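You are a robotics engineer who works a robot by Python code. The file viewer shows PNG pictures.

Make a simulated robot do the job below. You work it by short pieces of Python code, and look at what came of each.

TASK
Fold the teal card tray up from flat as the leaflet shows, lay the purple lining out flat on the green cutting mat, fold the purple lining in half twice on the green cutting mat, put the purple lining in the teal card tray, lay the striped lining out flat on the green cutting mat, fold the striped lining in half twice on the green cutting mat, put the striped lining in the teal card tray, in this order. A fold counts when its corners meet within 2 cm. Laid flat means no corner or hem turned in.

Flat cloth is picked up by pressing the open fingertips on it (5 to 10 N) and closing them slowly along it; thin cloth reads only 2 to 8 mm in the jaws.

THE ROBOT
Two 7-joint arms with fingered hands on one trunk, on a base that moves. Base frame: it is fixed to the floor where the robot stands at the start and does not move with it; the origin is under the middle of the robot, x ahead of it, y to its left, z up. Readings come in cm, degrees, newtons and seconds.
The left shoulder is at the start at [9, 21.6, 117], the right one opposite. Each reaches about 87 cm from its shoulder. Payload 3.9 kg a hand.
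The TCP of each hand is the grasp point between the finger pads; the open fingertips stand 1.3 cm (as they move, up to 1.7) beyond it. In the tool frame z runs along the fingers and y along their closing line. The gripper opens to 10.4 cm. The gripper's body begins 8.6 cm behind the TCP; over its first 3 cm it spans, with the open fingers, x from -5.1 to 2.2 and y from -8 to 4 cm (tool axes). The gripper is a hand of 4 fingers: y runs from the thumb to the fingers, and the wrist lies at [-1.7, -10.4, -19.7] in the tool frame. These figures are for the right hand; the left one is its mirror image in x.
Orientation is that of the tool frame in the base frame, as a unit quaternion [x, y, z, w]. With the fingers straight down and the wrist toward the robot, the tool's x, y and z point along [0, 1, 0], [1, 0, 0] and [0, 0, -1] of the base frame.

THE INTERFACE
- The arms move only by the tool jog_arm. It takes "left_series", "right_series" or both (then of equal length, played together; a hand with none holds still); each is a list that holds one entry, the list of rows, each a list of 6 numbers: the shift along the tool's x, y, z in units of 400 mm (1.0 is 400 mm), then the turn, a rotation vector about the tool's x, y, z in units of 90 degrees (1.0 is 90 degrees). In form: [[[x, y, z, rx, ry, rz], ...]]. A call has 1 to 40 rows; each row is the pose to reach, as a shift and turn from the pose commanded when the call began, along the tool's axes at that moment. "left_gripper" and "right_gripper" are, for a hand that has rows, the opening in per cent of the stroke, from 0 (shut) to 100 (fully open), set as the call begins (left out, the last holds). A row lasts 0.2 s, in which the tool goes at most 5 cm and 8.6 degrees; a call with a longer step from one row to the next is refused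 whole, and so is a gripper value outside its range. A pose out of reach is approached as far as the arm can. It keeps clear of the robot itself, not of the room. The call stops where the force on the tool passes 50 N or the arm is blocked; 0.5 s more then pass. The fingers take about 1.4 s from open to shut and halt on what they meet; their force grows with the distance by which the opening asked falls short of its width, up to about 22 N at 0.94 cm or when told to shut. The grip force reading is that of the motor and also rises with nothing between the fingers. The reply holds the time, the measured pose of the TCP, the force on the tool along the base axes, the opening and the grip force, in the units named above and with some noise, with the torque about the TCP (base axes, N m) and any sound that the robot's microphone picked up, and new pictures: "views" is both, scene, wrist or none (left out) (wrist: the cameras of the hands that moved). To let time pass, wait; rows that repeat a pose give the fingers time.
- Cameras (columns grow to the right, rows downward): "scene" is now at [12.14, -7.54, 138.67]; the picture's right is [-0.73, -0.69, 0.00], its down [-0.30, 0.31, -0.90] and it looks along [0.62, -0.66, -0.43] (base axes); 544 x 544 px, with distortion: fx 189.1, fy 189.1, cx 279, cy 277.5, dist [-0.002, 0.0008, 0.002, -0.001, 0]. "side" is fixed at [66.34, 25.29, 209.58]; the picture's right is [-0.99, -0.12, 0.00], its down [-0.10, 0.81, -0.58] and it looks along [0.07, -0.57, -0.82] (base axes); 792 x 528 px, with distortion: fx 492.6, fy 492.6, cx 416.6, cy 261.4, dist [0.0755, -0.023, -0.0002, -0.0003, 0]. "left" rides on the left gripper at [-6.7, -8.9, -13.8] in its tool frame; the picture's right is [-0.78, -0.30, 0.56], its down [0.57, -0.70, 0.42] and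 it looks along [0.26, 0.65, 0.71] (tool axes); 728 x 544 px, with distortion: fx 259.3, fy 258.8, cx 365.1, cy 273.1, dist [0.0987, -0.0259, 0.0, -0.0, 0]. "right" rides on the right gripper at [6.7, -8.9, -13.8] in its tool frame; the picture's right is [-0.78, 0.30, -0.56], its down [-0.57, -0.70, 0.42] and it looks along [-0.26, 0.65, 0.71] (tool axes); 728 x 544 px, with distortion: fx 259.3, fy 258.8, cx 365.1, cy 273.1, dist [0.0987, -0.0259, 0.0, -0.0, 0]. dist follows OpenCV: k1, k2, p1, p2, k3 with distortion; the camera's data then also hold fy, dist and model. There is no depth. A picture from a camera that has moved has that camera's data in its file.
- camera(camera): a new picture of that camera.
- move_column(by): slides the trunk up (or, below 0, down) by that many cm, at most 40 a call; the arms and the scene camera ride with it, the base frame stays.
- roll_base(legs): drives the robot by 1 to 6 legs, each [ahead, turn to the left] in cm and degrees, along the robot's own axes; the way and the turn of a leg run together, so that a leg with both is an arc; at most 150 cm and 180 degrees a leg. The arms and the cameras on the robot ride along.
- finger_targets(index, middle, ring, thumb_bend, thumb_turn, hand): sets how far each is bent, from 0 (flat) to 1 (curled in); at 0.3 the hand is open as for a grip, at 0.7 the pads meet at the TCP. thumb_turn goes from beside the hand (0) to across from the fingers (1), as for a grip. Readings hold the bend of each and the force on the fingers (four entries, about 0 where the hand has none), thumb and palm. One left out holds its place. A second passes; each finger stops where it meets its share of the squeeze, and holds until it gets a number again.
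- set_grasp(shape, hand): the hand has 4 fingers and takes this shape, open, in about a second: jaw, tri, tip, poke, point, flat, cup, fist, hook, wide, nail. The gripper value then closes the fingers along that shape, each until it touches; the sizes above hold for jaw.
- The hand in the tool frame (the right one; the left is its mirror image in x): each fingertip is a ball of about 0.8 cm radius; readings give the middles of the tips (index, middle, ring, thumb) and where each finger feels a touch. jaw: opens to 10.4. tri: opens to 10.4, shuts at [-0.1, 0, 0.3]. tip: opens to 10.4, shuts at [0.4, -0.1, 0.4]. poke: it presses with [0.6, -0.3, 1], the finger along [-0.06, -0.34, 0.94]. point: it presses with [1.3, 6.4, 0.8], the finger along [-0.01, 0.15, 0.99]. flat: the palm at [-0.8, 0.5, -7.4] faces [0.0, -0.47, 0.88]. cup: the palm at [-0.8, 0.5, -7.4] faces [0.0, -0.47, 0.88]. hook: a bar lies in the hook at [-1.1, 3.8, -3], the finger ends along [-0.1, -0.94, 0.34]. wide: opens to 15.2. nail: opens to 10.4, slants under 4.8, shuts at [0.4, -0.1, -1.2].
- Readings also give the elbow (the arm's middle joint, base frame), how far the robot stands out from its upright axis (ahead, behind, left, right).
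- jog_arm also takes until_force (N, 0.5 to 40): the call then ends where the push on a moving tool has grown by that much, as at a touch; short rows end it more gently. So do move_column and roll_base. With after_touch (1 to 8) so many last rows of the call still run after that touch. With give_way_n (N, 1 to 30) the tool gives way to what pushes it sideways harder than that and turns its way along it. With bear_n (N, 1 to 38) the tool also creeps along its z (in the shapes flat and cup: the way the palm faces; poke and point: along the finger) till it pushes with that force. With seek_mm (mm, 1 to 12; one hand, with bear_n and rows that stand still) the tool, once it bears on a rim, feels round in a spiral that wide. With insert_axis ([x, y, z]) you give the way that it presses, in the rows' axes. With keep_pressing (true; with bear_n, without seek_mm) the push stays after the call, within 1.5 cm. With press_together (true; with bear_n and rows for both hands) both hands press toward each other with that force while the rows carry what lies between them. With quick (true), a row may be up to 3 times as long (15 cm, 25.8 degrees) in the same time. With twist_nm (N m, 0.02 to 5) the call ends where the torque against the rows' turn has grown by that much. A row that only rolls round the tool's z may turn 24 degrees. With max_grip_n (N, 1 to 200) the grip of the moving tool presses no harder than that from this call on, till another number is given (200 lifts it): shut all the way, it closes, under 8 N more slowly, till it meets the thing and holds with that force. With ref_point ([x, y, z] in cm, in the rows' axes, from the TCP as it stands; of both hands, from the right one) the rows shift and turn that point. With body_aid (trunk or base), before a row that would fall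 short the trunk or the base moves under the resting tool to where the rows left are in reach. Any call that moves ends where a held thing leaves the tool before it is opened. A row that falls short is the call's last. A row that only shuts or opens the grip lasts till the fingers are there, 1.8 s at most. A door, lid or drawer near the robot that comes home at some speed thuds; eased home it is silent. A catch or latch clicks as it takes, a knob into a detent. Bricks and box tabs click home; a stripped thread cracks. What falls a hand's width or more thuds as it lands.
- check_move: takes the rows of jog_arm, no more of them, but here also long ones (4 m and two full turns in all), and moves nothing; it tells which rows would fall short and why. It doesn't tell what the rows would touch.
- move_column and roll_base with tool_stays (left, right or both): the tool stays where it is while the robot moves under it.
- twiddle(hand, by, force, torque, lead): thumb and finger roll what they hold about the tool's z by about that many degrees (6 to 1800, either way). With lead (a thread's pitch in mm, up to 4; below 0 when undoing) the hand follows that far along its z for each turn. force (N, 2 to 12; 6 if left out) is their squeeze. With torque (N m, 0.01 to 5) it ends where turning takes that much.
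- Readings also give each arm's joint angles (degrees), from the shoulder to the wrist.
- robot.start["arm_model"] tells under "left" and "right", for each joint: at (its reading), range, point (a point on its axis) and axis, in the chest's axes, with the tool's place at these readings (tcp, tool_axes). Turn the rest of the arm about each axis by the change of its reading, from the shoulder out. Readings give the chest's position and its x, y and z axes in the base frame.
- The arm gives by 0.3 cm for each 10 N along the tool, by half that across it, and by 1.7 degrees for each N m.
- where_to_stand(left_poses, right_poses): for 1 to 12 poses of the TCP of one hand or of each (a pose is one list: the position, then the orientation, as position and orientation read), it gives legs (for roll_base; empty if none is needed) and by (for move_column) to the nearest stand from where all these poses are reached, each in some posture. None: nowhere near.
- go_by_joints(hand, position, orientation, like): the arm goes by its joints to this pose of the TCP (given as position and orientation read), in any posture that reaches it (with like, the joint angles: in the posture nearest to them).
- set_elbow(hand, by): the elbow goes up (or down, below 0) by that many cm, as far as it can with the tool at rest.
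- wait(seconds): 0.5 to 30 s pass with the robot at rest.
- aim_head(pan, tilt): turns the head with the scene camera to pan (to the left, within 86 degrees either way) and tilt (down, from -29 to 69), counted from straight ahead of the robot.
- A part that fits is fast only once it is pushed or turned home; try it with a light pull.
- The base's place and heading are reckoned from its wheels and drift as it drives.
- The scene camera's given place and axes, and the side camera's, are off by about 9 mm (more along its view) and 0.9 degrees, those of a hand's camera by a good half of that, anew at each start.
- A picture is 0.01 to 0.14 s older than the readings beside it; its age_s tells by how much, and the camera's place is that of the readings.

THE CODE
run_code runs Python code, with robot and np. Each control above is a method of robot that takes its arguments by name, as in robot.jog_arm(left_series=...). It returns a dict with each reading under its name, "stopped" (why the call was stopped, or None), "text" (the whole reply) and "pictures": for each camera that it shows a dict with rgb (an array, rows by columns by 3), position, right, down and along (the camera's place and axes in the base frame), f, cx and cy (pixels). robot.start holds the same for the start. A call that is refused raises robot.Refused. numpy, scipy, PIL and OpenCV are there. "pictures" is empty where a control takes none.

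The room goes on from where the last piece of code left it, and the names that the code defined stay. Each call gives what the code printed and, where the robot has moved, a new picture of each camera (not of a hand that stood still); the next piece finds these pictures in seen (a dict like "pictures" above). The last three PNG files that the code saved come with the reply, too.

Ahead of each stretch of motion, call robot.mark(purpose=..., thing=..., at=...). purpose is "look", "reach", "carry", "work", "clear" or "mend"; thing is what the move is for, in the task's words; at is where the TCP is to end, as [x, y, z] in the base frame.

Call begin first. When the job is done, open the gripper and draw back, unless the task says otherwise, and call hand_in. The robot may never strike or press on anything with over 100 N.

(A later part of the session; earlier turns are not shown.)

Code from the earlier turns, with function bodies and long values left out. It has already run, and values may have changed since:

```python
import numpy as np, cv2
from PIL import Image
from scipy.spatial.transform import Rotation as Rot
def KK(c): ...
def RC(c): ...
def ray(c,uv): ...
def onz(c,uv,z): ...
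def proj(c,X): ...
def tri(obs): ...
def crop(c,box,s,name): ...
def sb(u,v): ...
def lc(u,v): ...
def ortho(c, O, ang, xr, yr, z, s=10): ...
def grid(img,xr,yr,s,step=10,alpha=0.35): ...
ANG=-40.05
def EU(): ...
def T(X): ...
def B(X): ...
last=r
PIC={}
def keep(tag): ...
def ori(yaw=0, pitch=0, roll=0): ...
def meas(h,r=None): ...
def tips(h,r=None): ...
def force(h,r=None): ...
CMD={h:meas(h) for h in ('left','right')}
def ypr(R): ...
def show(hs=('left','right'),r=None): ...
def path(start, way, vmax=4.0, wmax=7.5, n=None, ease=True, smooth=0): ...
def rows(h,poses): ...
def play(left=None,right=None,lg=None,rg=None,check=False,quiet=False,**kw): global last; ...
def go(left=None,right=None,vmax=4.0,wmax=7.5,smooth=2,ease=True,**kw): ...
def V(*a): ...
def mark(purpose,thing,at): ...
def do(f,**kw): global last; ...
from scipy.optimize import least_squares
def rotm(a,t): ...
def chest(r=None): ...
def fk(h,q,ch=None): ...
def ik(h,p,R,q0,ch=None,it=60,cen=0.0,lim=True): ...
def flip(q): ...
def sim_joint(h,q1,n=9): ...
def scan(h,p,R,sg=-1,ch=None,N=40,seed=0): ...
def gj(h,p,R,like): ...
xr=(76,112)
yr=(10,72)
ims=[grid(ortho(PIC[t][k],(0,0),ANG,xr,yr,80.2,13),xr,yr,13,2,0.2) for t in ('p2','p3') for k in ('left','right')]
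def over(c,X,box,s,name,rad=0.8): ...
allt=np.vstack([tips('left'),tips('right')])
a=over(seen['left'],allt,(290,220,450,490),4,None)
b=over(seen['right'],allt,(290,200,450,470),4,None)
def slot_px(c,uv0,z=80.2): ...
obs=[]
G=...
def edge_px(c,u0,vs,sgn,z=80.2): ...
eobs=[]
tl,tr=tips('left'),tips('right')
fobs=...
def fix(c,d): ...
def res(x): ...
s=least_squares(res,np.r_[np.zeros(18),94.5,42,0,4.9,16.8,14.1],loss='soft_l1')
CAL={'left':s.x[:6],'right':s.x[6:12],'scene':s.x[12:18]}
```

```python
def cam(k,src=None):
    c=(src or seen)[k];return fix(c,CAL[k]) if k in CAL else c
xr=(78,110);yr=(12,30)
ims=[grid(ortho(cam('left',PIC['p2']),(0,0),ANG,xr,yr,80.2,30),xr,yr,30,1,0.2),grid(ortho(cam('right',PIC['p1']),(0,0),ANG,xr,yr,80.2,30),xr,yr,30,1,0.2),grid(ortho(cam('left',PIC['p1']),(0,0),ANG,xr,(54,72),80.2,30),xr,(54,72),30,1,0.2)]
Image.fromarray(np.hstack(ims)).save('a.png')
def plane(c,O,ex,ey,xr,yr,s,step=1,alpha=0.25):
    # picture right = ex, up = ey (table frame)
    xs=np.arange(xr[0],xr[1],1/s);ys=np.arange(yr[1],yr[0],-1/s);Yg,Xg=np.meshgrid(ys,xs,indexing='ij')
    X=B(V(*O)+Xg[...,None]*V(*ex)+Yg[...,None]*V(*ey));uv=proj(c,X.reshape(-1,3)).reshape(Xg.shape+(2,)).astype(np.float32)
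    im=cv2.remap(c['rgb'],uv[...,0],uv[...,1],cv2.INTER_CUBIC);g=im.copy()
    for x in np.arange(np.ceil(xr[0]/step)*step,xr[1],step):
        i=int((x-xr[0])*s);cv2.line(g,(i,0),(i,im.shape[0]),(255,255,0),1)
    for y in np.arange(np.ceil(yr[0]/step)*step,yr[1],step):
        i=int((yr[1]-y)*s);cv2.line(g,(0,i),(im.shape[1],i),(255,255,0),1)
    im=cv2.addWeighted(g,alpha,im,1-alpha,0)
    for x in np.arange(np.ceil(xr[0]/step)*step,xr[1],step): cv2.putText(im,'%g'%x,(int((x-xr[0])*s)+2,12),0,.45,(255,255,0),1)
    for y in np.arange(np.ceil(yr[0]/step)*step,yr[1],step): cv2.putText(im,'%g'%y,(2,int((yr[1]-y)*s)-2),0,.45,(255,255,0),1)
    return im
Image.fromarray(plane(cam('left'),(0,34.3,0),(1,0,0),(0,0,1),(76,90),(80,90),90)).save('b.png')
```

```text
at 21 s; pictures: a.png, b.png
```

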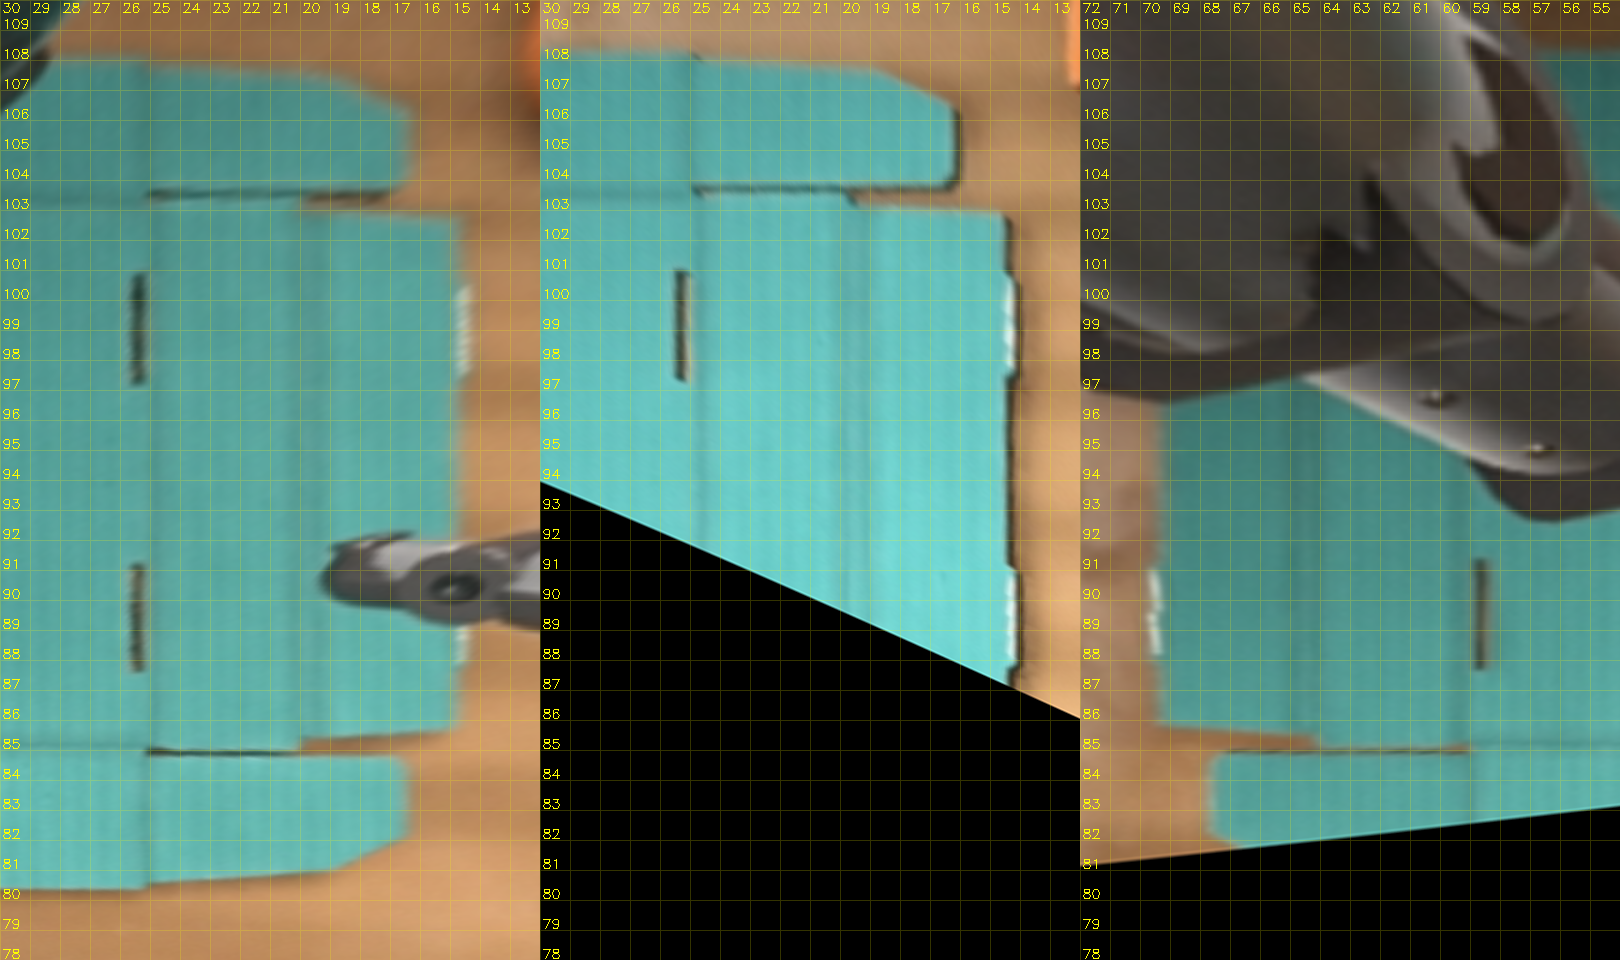

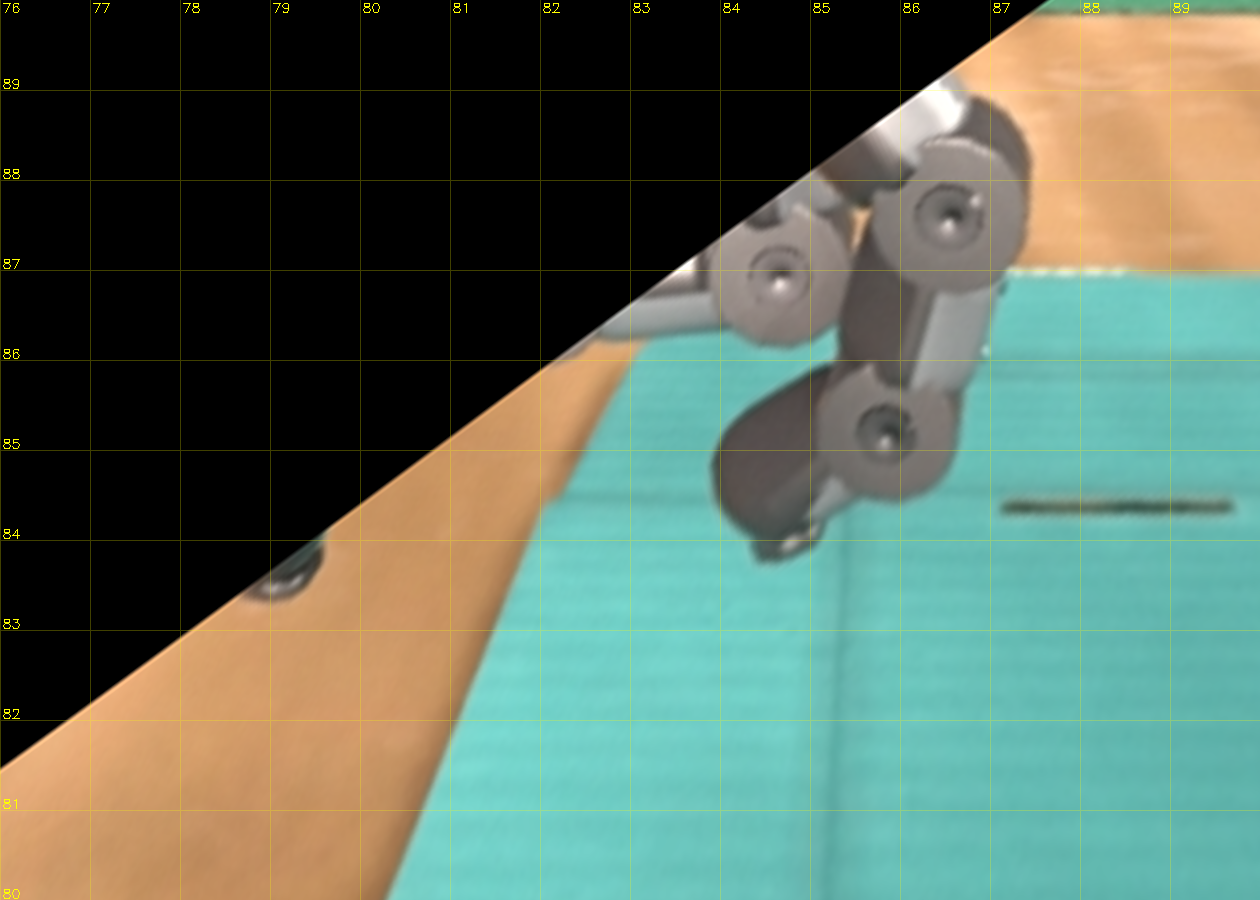

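```python
def thumb(h='right'): return tips(h)[3]
def index(h='right'): return tips(h)[0]
p,R=CMD['left']
mark("work","teal card tray",V(84,33,80.4))
play(left=[(p,ori(-72,1.5))]*3,bear_n=15,keep_pressing=True)
R=ori(0,8)
go(right=[(V(82.5,33,81.0),R)],vmax=1.5,quiet=True)
r=play(right=[(V(82.5,33,81.0-0.2*i),R) for i in range(1,10)],until_force=2)
print(thumb(),last.get('right_touch'),last.get('left_still pressing with'))
p,_=CMD['right']
r=play(right=[(p+V(0.2*i,0,0),R) for i in range(0,8)],bear_n=3)
print(thumb(),last.get('right_touch'));show(['left'])
```

```text
t 22.4 stopped None ["left joints allow a turn about the tool's z of: [40.0, -160.0]"]
  left p [94.39 49.95 81.37] ypr [-72.1   1.6   0.2] F [-3.   1.8 14.8] open 10.38 grip 0.0 ff [0.0, 12.8, 0.0, 0.0, 1.5, 0.0] elb [ 59.  62. 110.] q [ 49  42 -54  72 100 -63 -68]
t 26.2 stopped stopped in row 7 (right hand): the force on the tool changed by as much as was asked; the commanded pose now lies on the row's line, as far along as the tool got ["right joints allow a turn about the tool's z of: [40.0, -120.0]", "stopped in row 7 (right hand): the force on the tool changed by as much as was asked; the commanded pose now lies on the row's line, as far along as the tool got"]
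  right p [82.44 33.   80.18] ypr [-0.   8.1  0. ] F [-0.2 -0.3  0.8] open 4.66 grip 0.0 ff [0.0, 0.0, 0.1, 0.0, 0.7, 0.0] elb [68. -3. 96.] q [ 17  18 -72 104 -24 -95  94]
[79.14 33.15 81.  ] [None, None, None, [0.35, -3.5, -0.46]] 15
t 28.6 stopped None ["right joints allow a turn about the tool's z of: [40.0, -120.0]"]
  right p [83.66 32.87 80.07] ypr [-0.  8. -0.] F [-6.1 -0.7  2.2] open 4.76 grip 0.0 ff [0.0, 0.0, 0.0, 0.1, 6.3, 0.0] elb [68. -3. 96.] q [ 18  18 -70 103 -22 -94  93]
[80.22 32.84 80.9 ] [None, None, None, [-0.46, -2.84, -0.36]]
t 28.6 stopped None ["right joints allow a turn about the tool's z of: [40.0, -120.0]"]
  left p [94.53 49.81 81.3 ] ypr [-71.4   1.1   0.4] F [ 1.2  0.2 15.8] open 9.38 grip 0.1 ff [0.1, 10.9, 0.0, 0.0, 4.9, 0.0] elb [ 59.  62. 110.] q [ 49  41 -55  72 100 -63 -67]
at 29 s; pictures: scene, right, left, side
```

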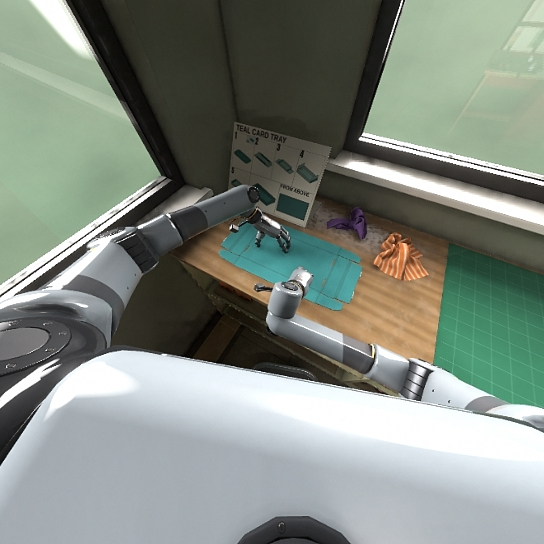

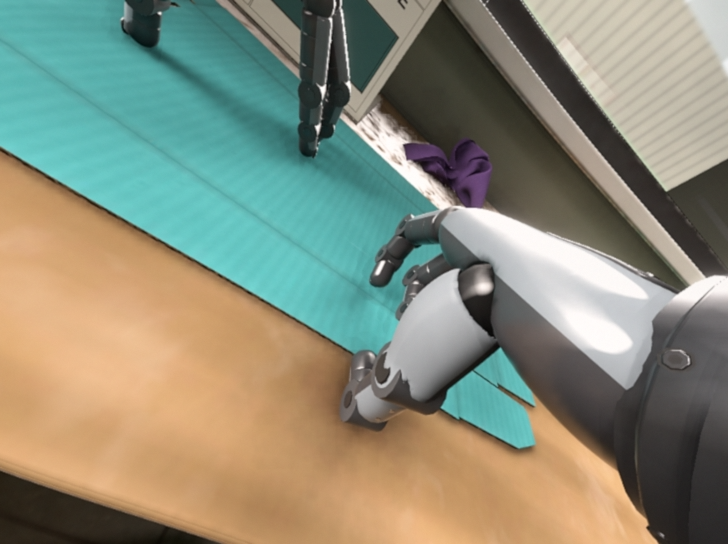

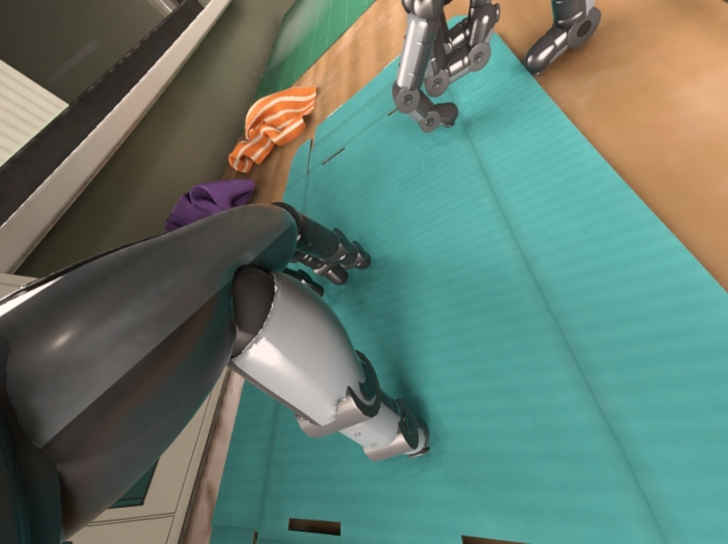

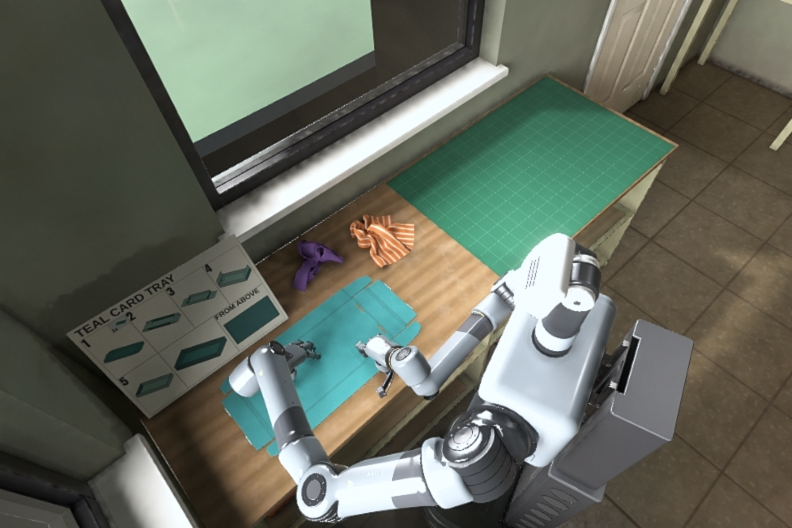

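```python
keep('p4')
Image.fromarray(plane(cam('left'),(0,33.3,0),(1,0,0),(0,0,1),(76,90),(78,88),90)).save('b.png')
xr=(76,112);yr=(10,72)
Image.fromarray(np.hstack([grid(ortho(cam(k),(0,0),ANG,xr,yr,80.2,13),xr,yr,13,2,0.2) for k in ('left','right')])).save('c.png')
print(last['left_fingertips'],last['left_bend'],last['left_touch'])
```

```text
[[-1.23, 5.9, 0.29], [1.14, 6.07, 0.38], [3.46, 6.09, 0.07], [-0.15, -5.57, 0.11]] [0.3, 0.29, 0.3, 0.4, 0.97] [None, [1.06, 6.38, 1.2], None, [-0.51, -6.19, 0.92]]
at 29 s; pictures: b.png, c.png
```

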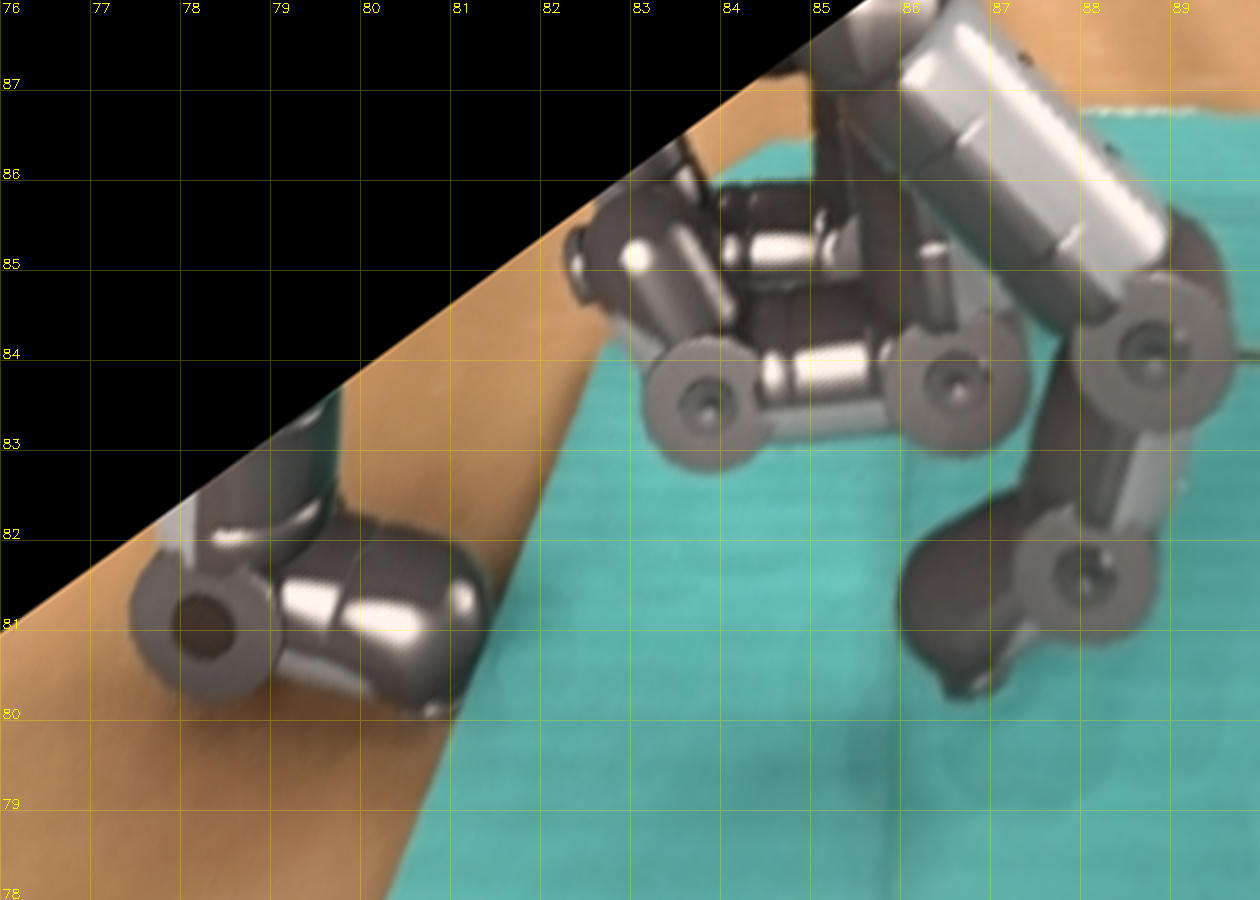

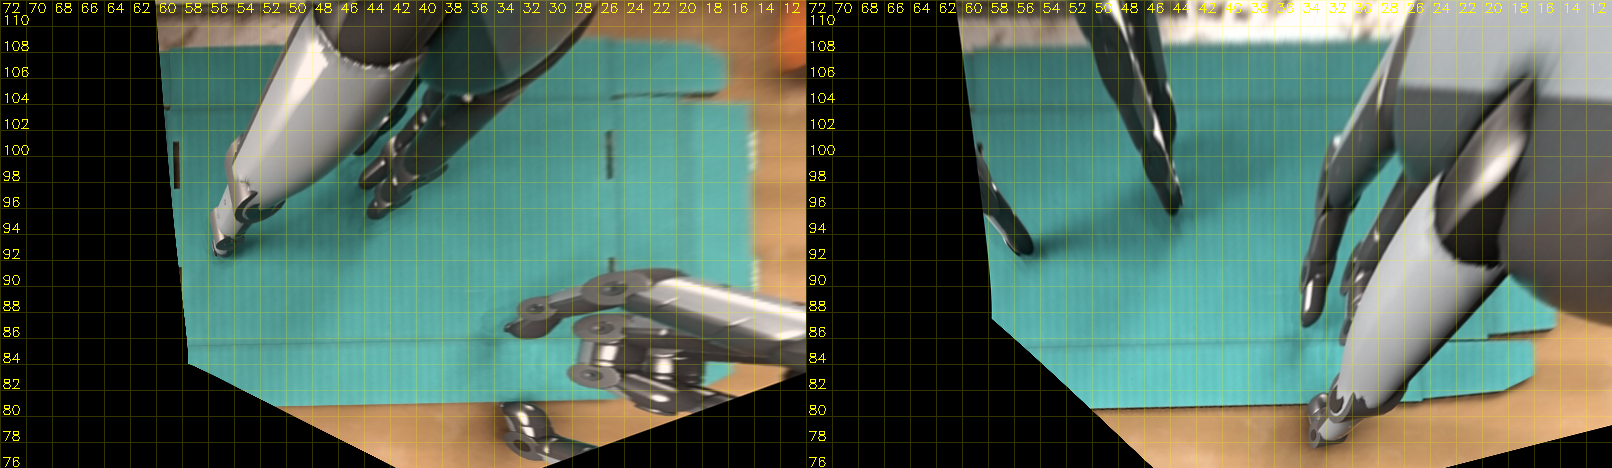

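```python
p0,R=CMD['right'];print(p0)
def arc(p0,dirv,Rw,ths,extra=0): return [p0+V(*dirv)*(Rw*(1-np.cos(np.radians(t)))+extra)+V(0,0,Rw*np.sin(np.radians(t))) for t in ths]
r=play(right=[(p,R) for p in arc(p0,(1,0,0),4.7,[3,7,12,18,24,30])])
print(thumb(),last.get('right_touch'));show(['left'])
```

```text
[83.76 32.88 79.99]
t 32.3 stopped None ["right joints allow a turn about the tool's z of: [40.0, -300.0]"]
  right p [84.67 32.9  82.37] ypr [-0.2  8.1  0. ] F [-0.2 -0.6  1.1] open 4.67 grip 0.0 ff [0.0, 0.0, 0.0, 0.0, 0.0, 0.1] elb [69. -3. 96.] q [ 18  18 -68 106 -22 -96  91]
[81.33 32.95 83.23] None
t 32.3 stopped None ["right joints allow a turn about the tool's z of: [40.0, -300.0]"]
  left p [94.58 49.84 81.3 ] ypr [-71.4   1.3   0.4] F [ 1.9 -1.  15.6] open 9.26 grip 0.1 ff [0.0, 12.5, 0.0, 0.0, 3.5, 0.0] elb [ 59.  62. 110.] q [ 49  41 -54  73 100 -63 -68]
at 33 s; pictures: scene, right, side
```

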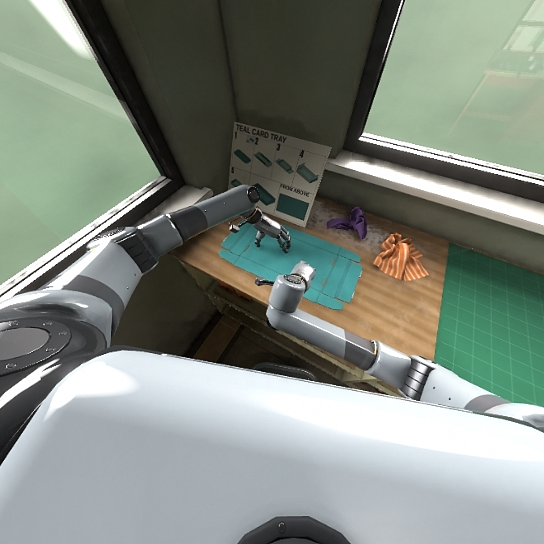

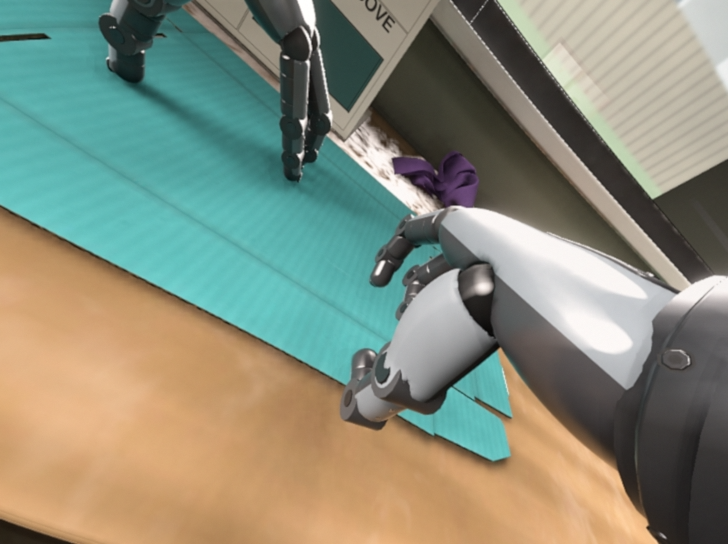

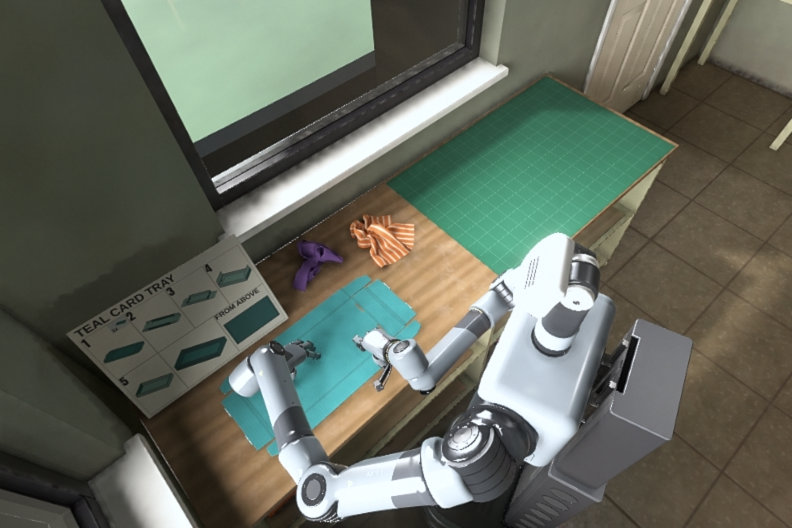

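```python
def snap(k):
    r=robot.camera(camera=k);c=r['pictures'][k];return fix(c,CAL[k]) if k in CAL else c
cl=snap('left')
Image.fromarray(plane(cl,(0,33.3,0),(1,0,0),(0,0,1),(76,90),(78,88),70)).save('b.png')
xr=(76,112);yr=(10,72)
Image.fromarray(np.hstack([grid(ortho(c,(0,0),ANG,xr,yr,80.2,13),xr,yr,13,2,0.2) for c in (cl,cam('right'))])).save('c.png')
crop(cam('left',PIC['p4']),(505,20,605,95),12,'a.png')
```

```text
at 35 s; pictures: b.png, c.png, a.png
```

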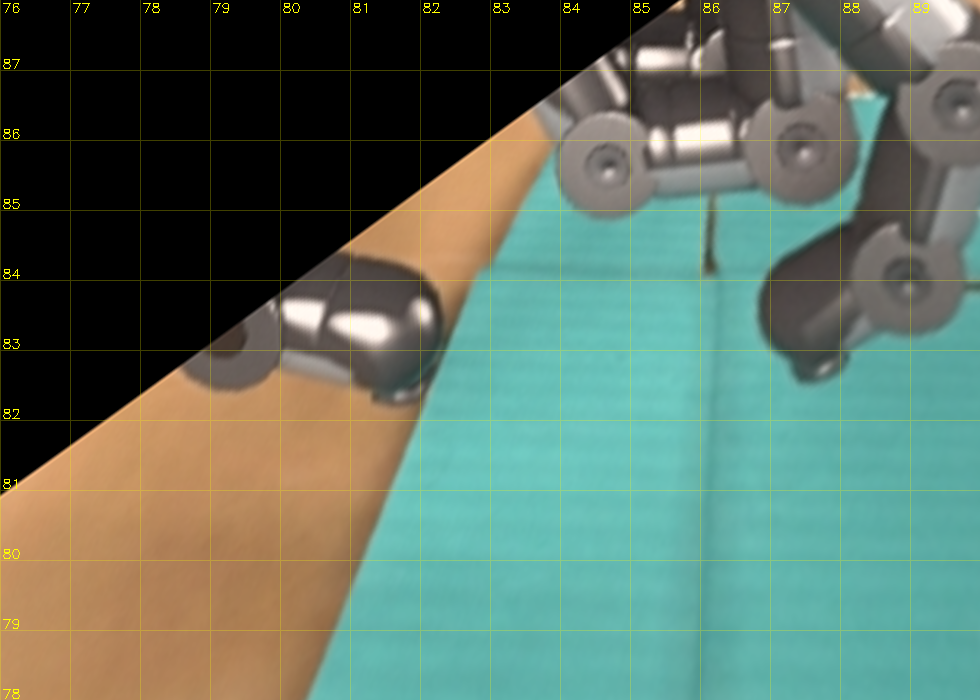

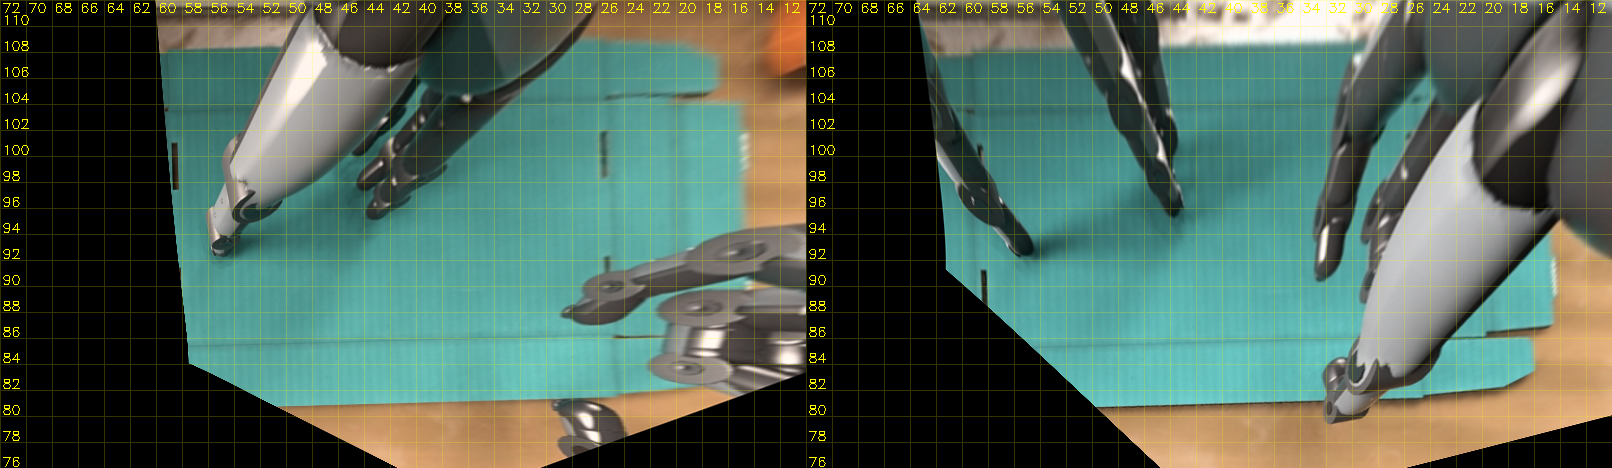

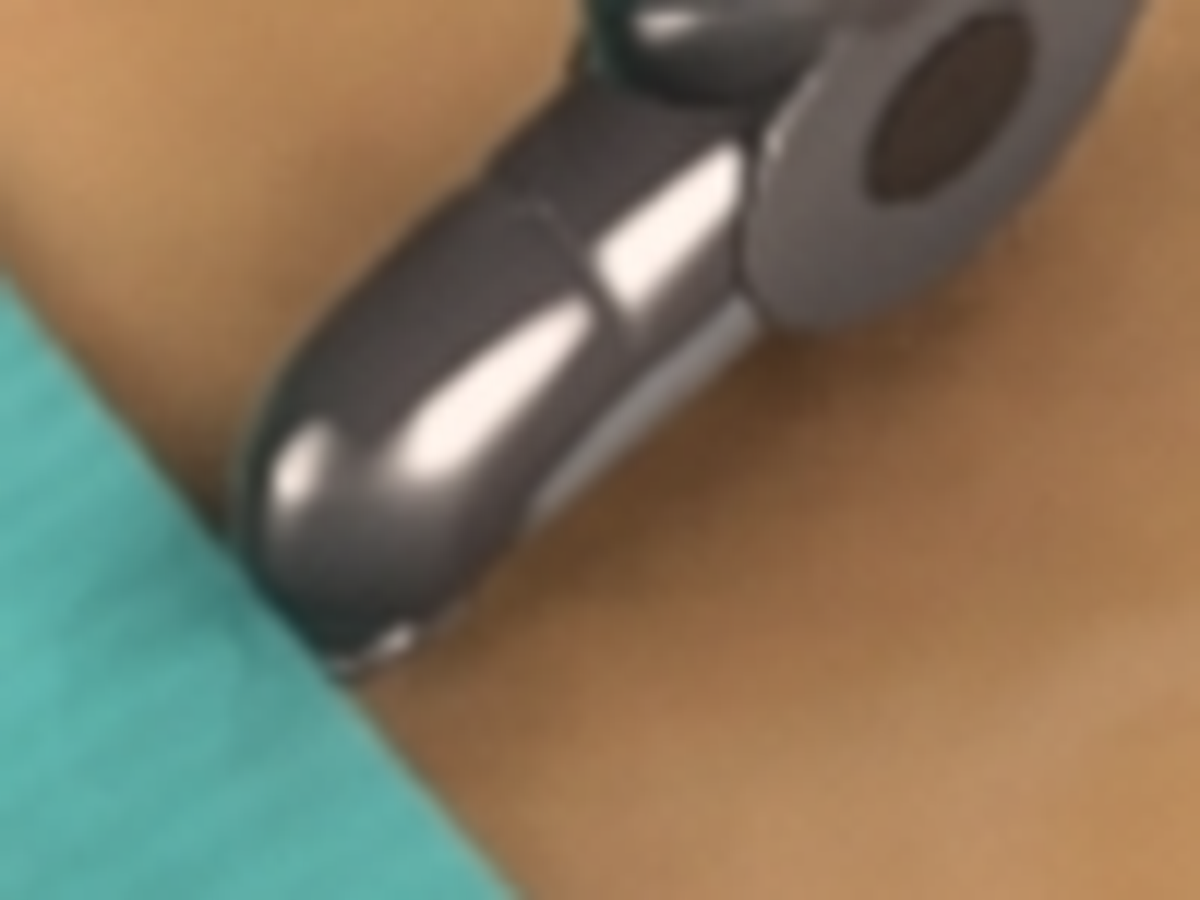

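```python
keep('p5')
a=over(cam('right',PIC['p4']),[],(285,110,345,170),12,None);b=over(cam('right',PIC['p2']),[],(265,55,325,115),12,None)
Image.fromarray(np.hstack([a,b])).save('a.png')
a=over(cam('left',PIC['p2']),[],(410,95,470,150),12,None);b=over(cam('left',PIC['p4']),[],(410,90,470,145),12,None)
Image.fromarray(np.hstack([a,b])).save('b.png')
a=over(cam('left',PIC['p2']),[],(550,0,630,60),9,None);b=over(cl,[],(520,0,600,60),9,None)
Image.fromarray(np.hstack([a,b])).save('c.png')
```

```text
at 35 s; pictures: a.png, b.png, c.png
```

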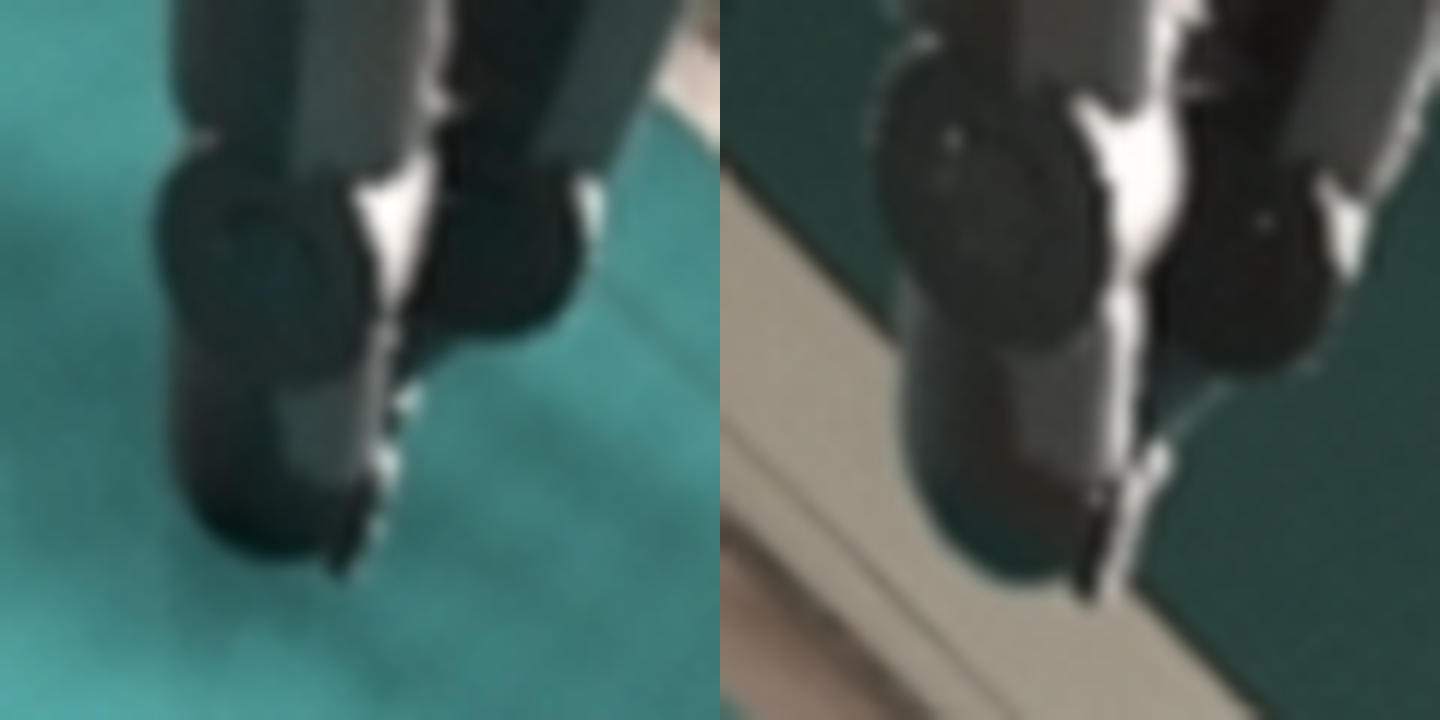

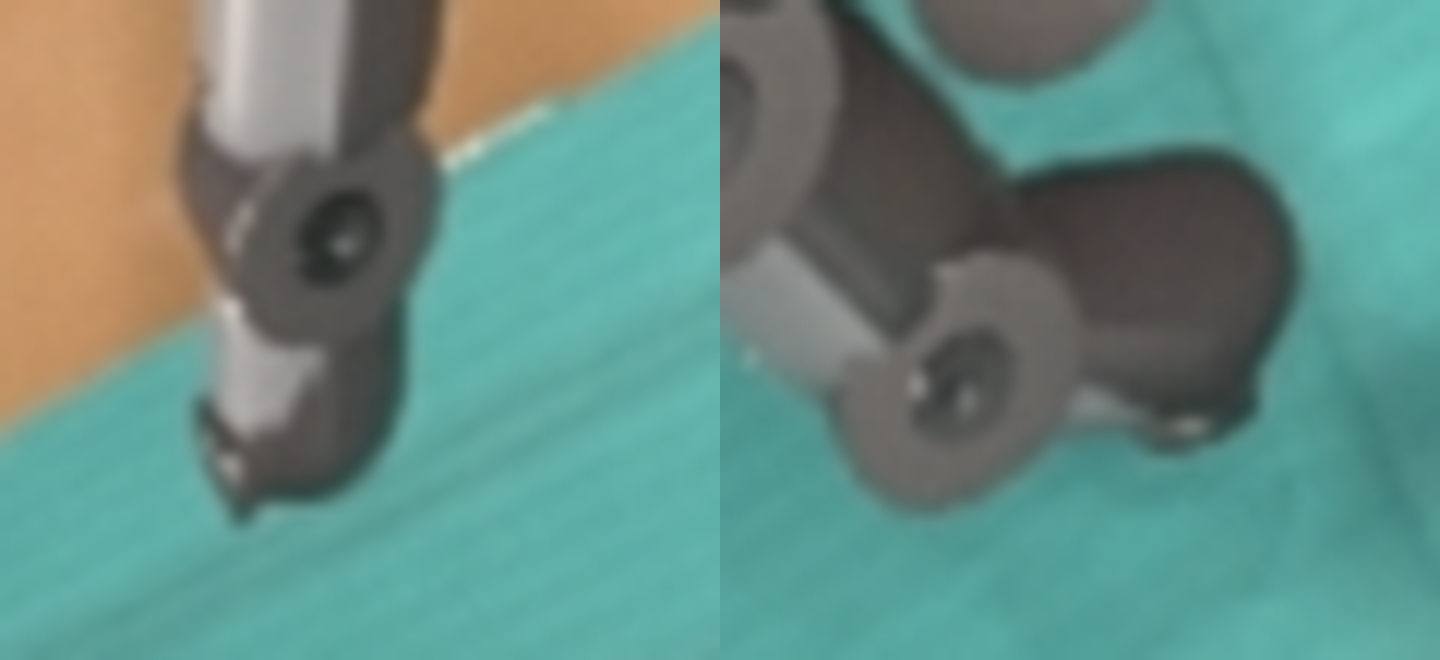

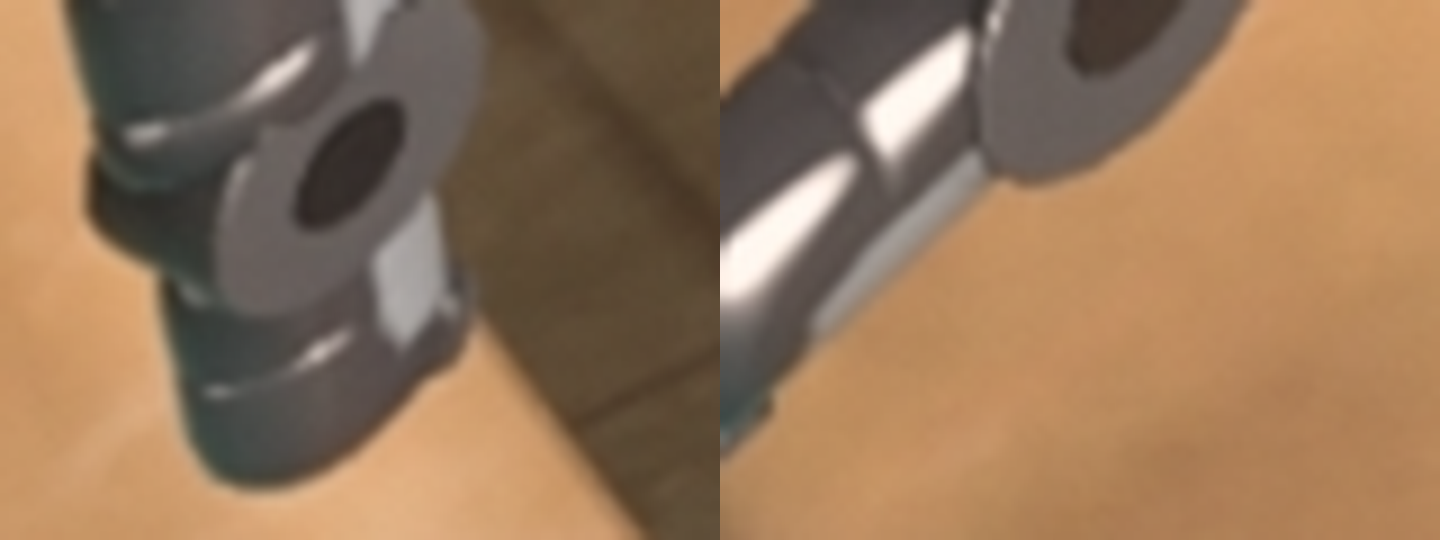

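```python
CMD['right']=meas('right')
mark("reach","teal card tray",V(107,32,81))
r=do('finger_targets',hand='right',thumb_turn=0.3,thumb_bend=0.3)
print(r['right_fingertips'],r['right_bend'],r['right_shape'])
ft=np.array(r['right_fingertips']);R=ori(0,10)
print(ft@R.T)
def at(h,f,X,R): return (V(*X)-R@np.array(last[h+'_fingertips'][f]),R)
if (ft@R.T)[3,2]>(ft@R.T)[0,2]+0.8:
    go(right=[at('right',0,(97,33,85.5),R),at('right',0,(108,33,84.5),R),at('right',0,(110.2,33,82.3),R)],vmax=3.5)
    print(tips('right'))
```

```text
[[0.99, 3.07, -1.27], [-1.09, -0.45, -4.59], [-2.97, -0.59, -5.47], [3.79, -4.57, -0.56]] [0.61, 0.93, 0.95, 0.37, 0.72] fingers
[[ 2.8   0.99  1.78]
 [-1.24 -1.09  4.44]
 [-1.53 -2.97  5.28]
 [-4.6   3.79 -0.24]]
at 37 s; pictures: scene, right, side
```

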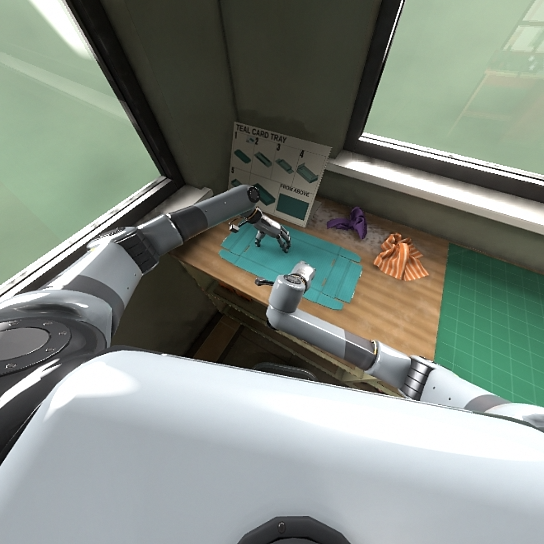

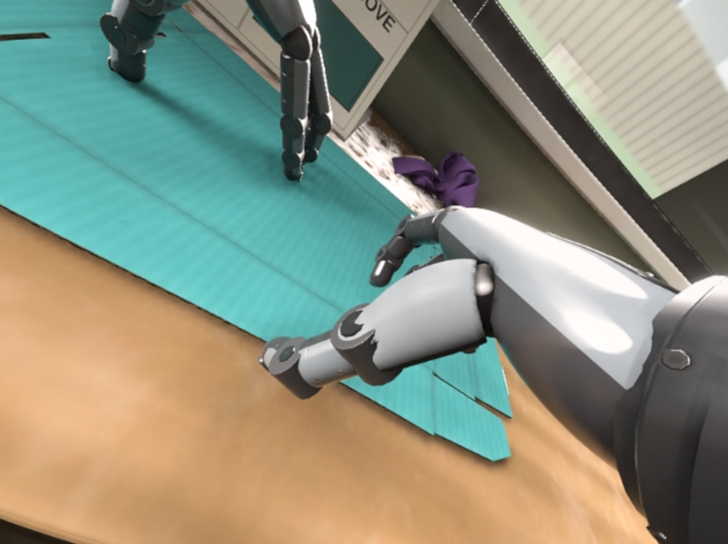

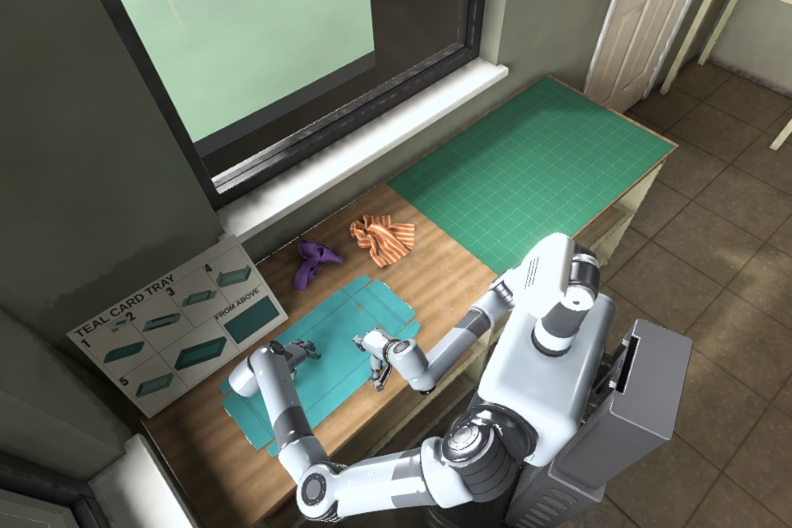

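```python
r=robot.camera(camera='right');print(r['text'])
```

```text
taken
at 39 s; pictures: none, as the robot has not moved
```

```python
Image.fromarray(r['pictures']['right']['rgb']).save('a.png')
c=go(right=[(CMD['right'][0]+V(3,0,2),ori(0,10))],check=True)
```

```text
every row is in reach
right fingertips at the last pose, as now bent (base frame): [[91.0, -32.0, 86.1], [86.6, -31.1, 88.8], [85.1, -32.3, 89.6], [90.0, -20.5, 87.7]]
at 41 s; pictures: scene, right, side, a.png
```

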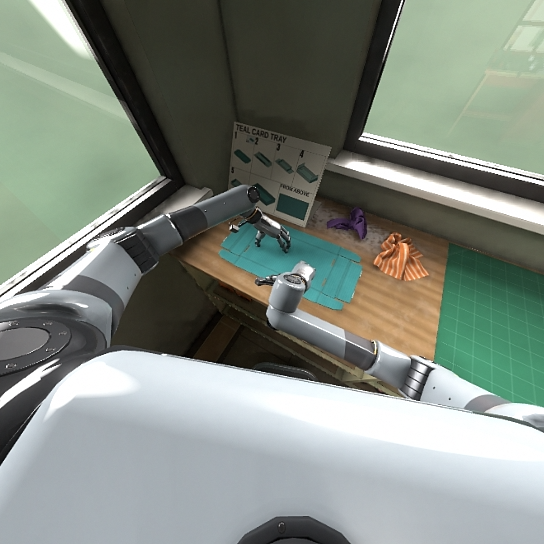

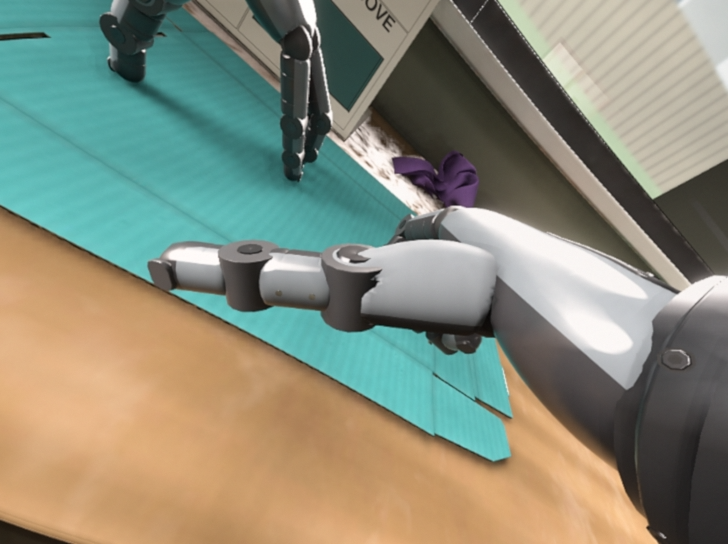

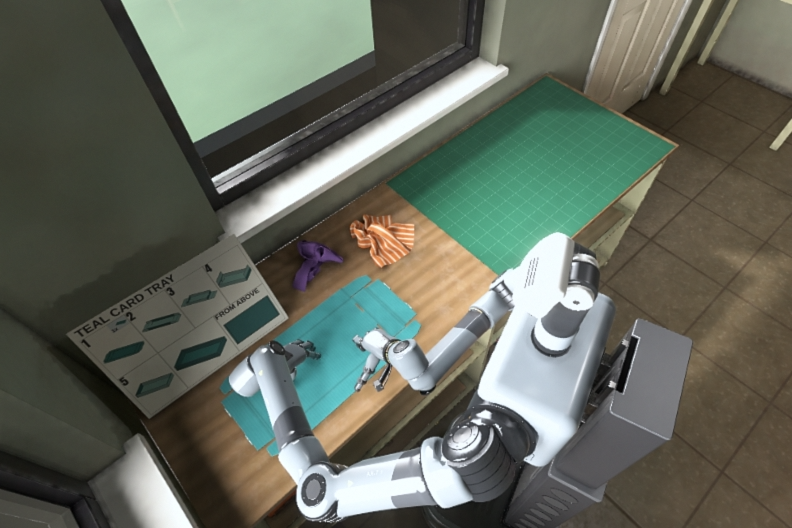

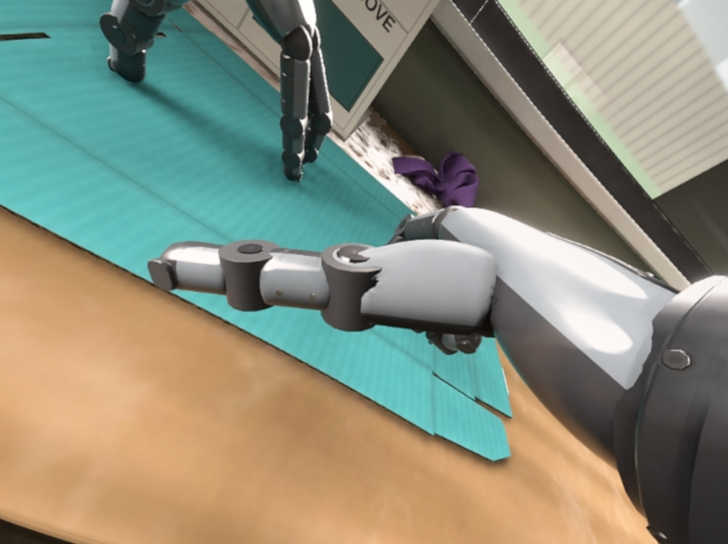

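```python
R=ori(0,10)
go(right=[at('right',0,(93,30,85.5),R),at('right',0,(108,30.5,84.5),R),at('right',0,(110.1,31,81.8),R)],vmax=3.5)
print(tips('right'))
p=CMD['right'][0]
r=play(right=[(p-V(0,0,0.2*i),R) for i in range(1,8)],until_force=2)
print(tips('right'),last.get('right_touch'))
```

```text
t 45.4 stopped None ["right joints allow a turn about the tool's z of: [80.0, -80.0]"]
  right p [107.13  30.13  80.12] ypr [ 0.  10.   0.2] F [-0.6 -0.4 -1.1] open 10.25 grip 0.0 ff [0.0, 0.0, 0.0, 0.1, 0.0, 0.0] elb [ 77.  -2. 101.] q [ 34  23 -56  78  -6 -70  84]
[[109.93  31.11  81.9 ]
 [106.01  29.04  84.62]
 [105.6   27.14  85.4 ]
 [101.69  39.34  83.48]]
t 47.5 stopped stopped in row 7 (right hand): the force on the tool changed by as much as was asked; the commanded pose now lies on the row's line, as far along as the tool got ["right joints allow a turn about the tool's z of: [70.0, -70.0]", "stopped in row 7 (right hand): the force on the tool changed by as much as was asked; the commanded pose now lies on the row's line, as far along as the tool got"]
  right p [107.25  30.19  79.37] ypr [ 0.  10.1  0.1] F [ 0.7 -0.1  1.6] open 10.21 grip 0.1 ff [0.6, 0.1, 0.0, 0.1, 0.0, 0.0] elb [ 77.  -1. 101.] q [ 34  23 -56  77  -7 -68  85]
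[[110.05  31.18  81.16]
 [106.13  29.11  83.87]
 [105.72  27.21  84.65]
 [101.81  39.41  82.71]] [[1.42, 2.55, -0.29], None, None, None]
at 48 s; pictures: scene, right, side
```

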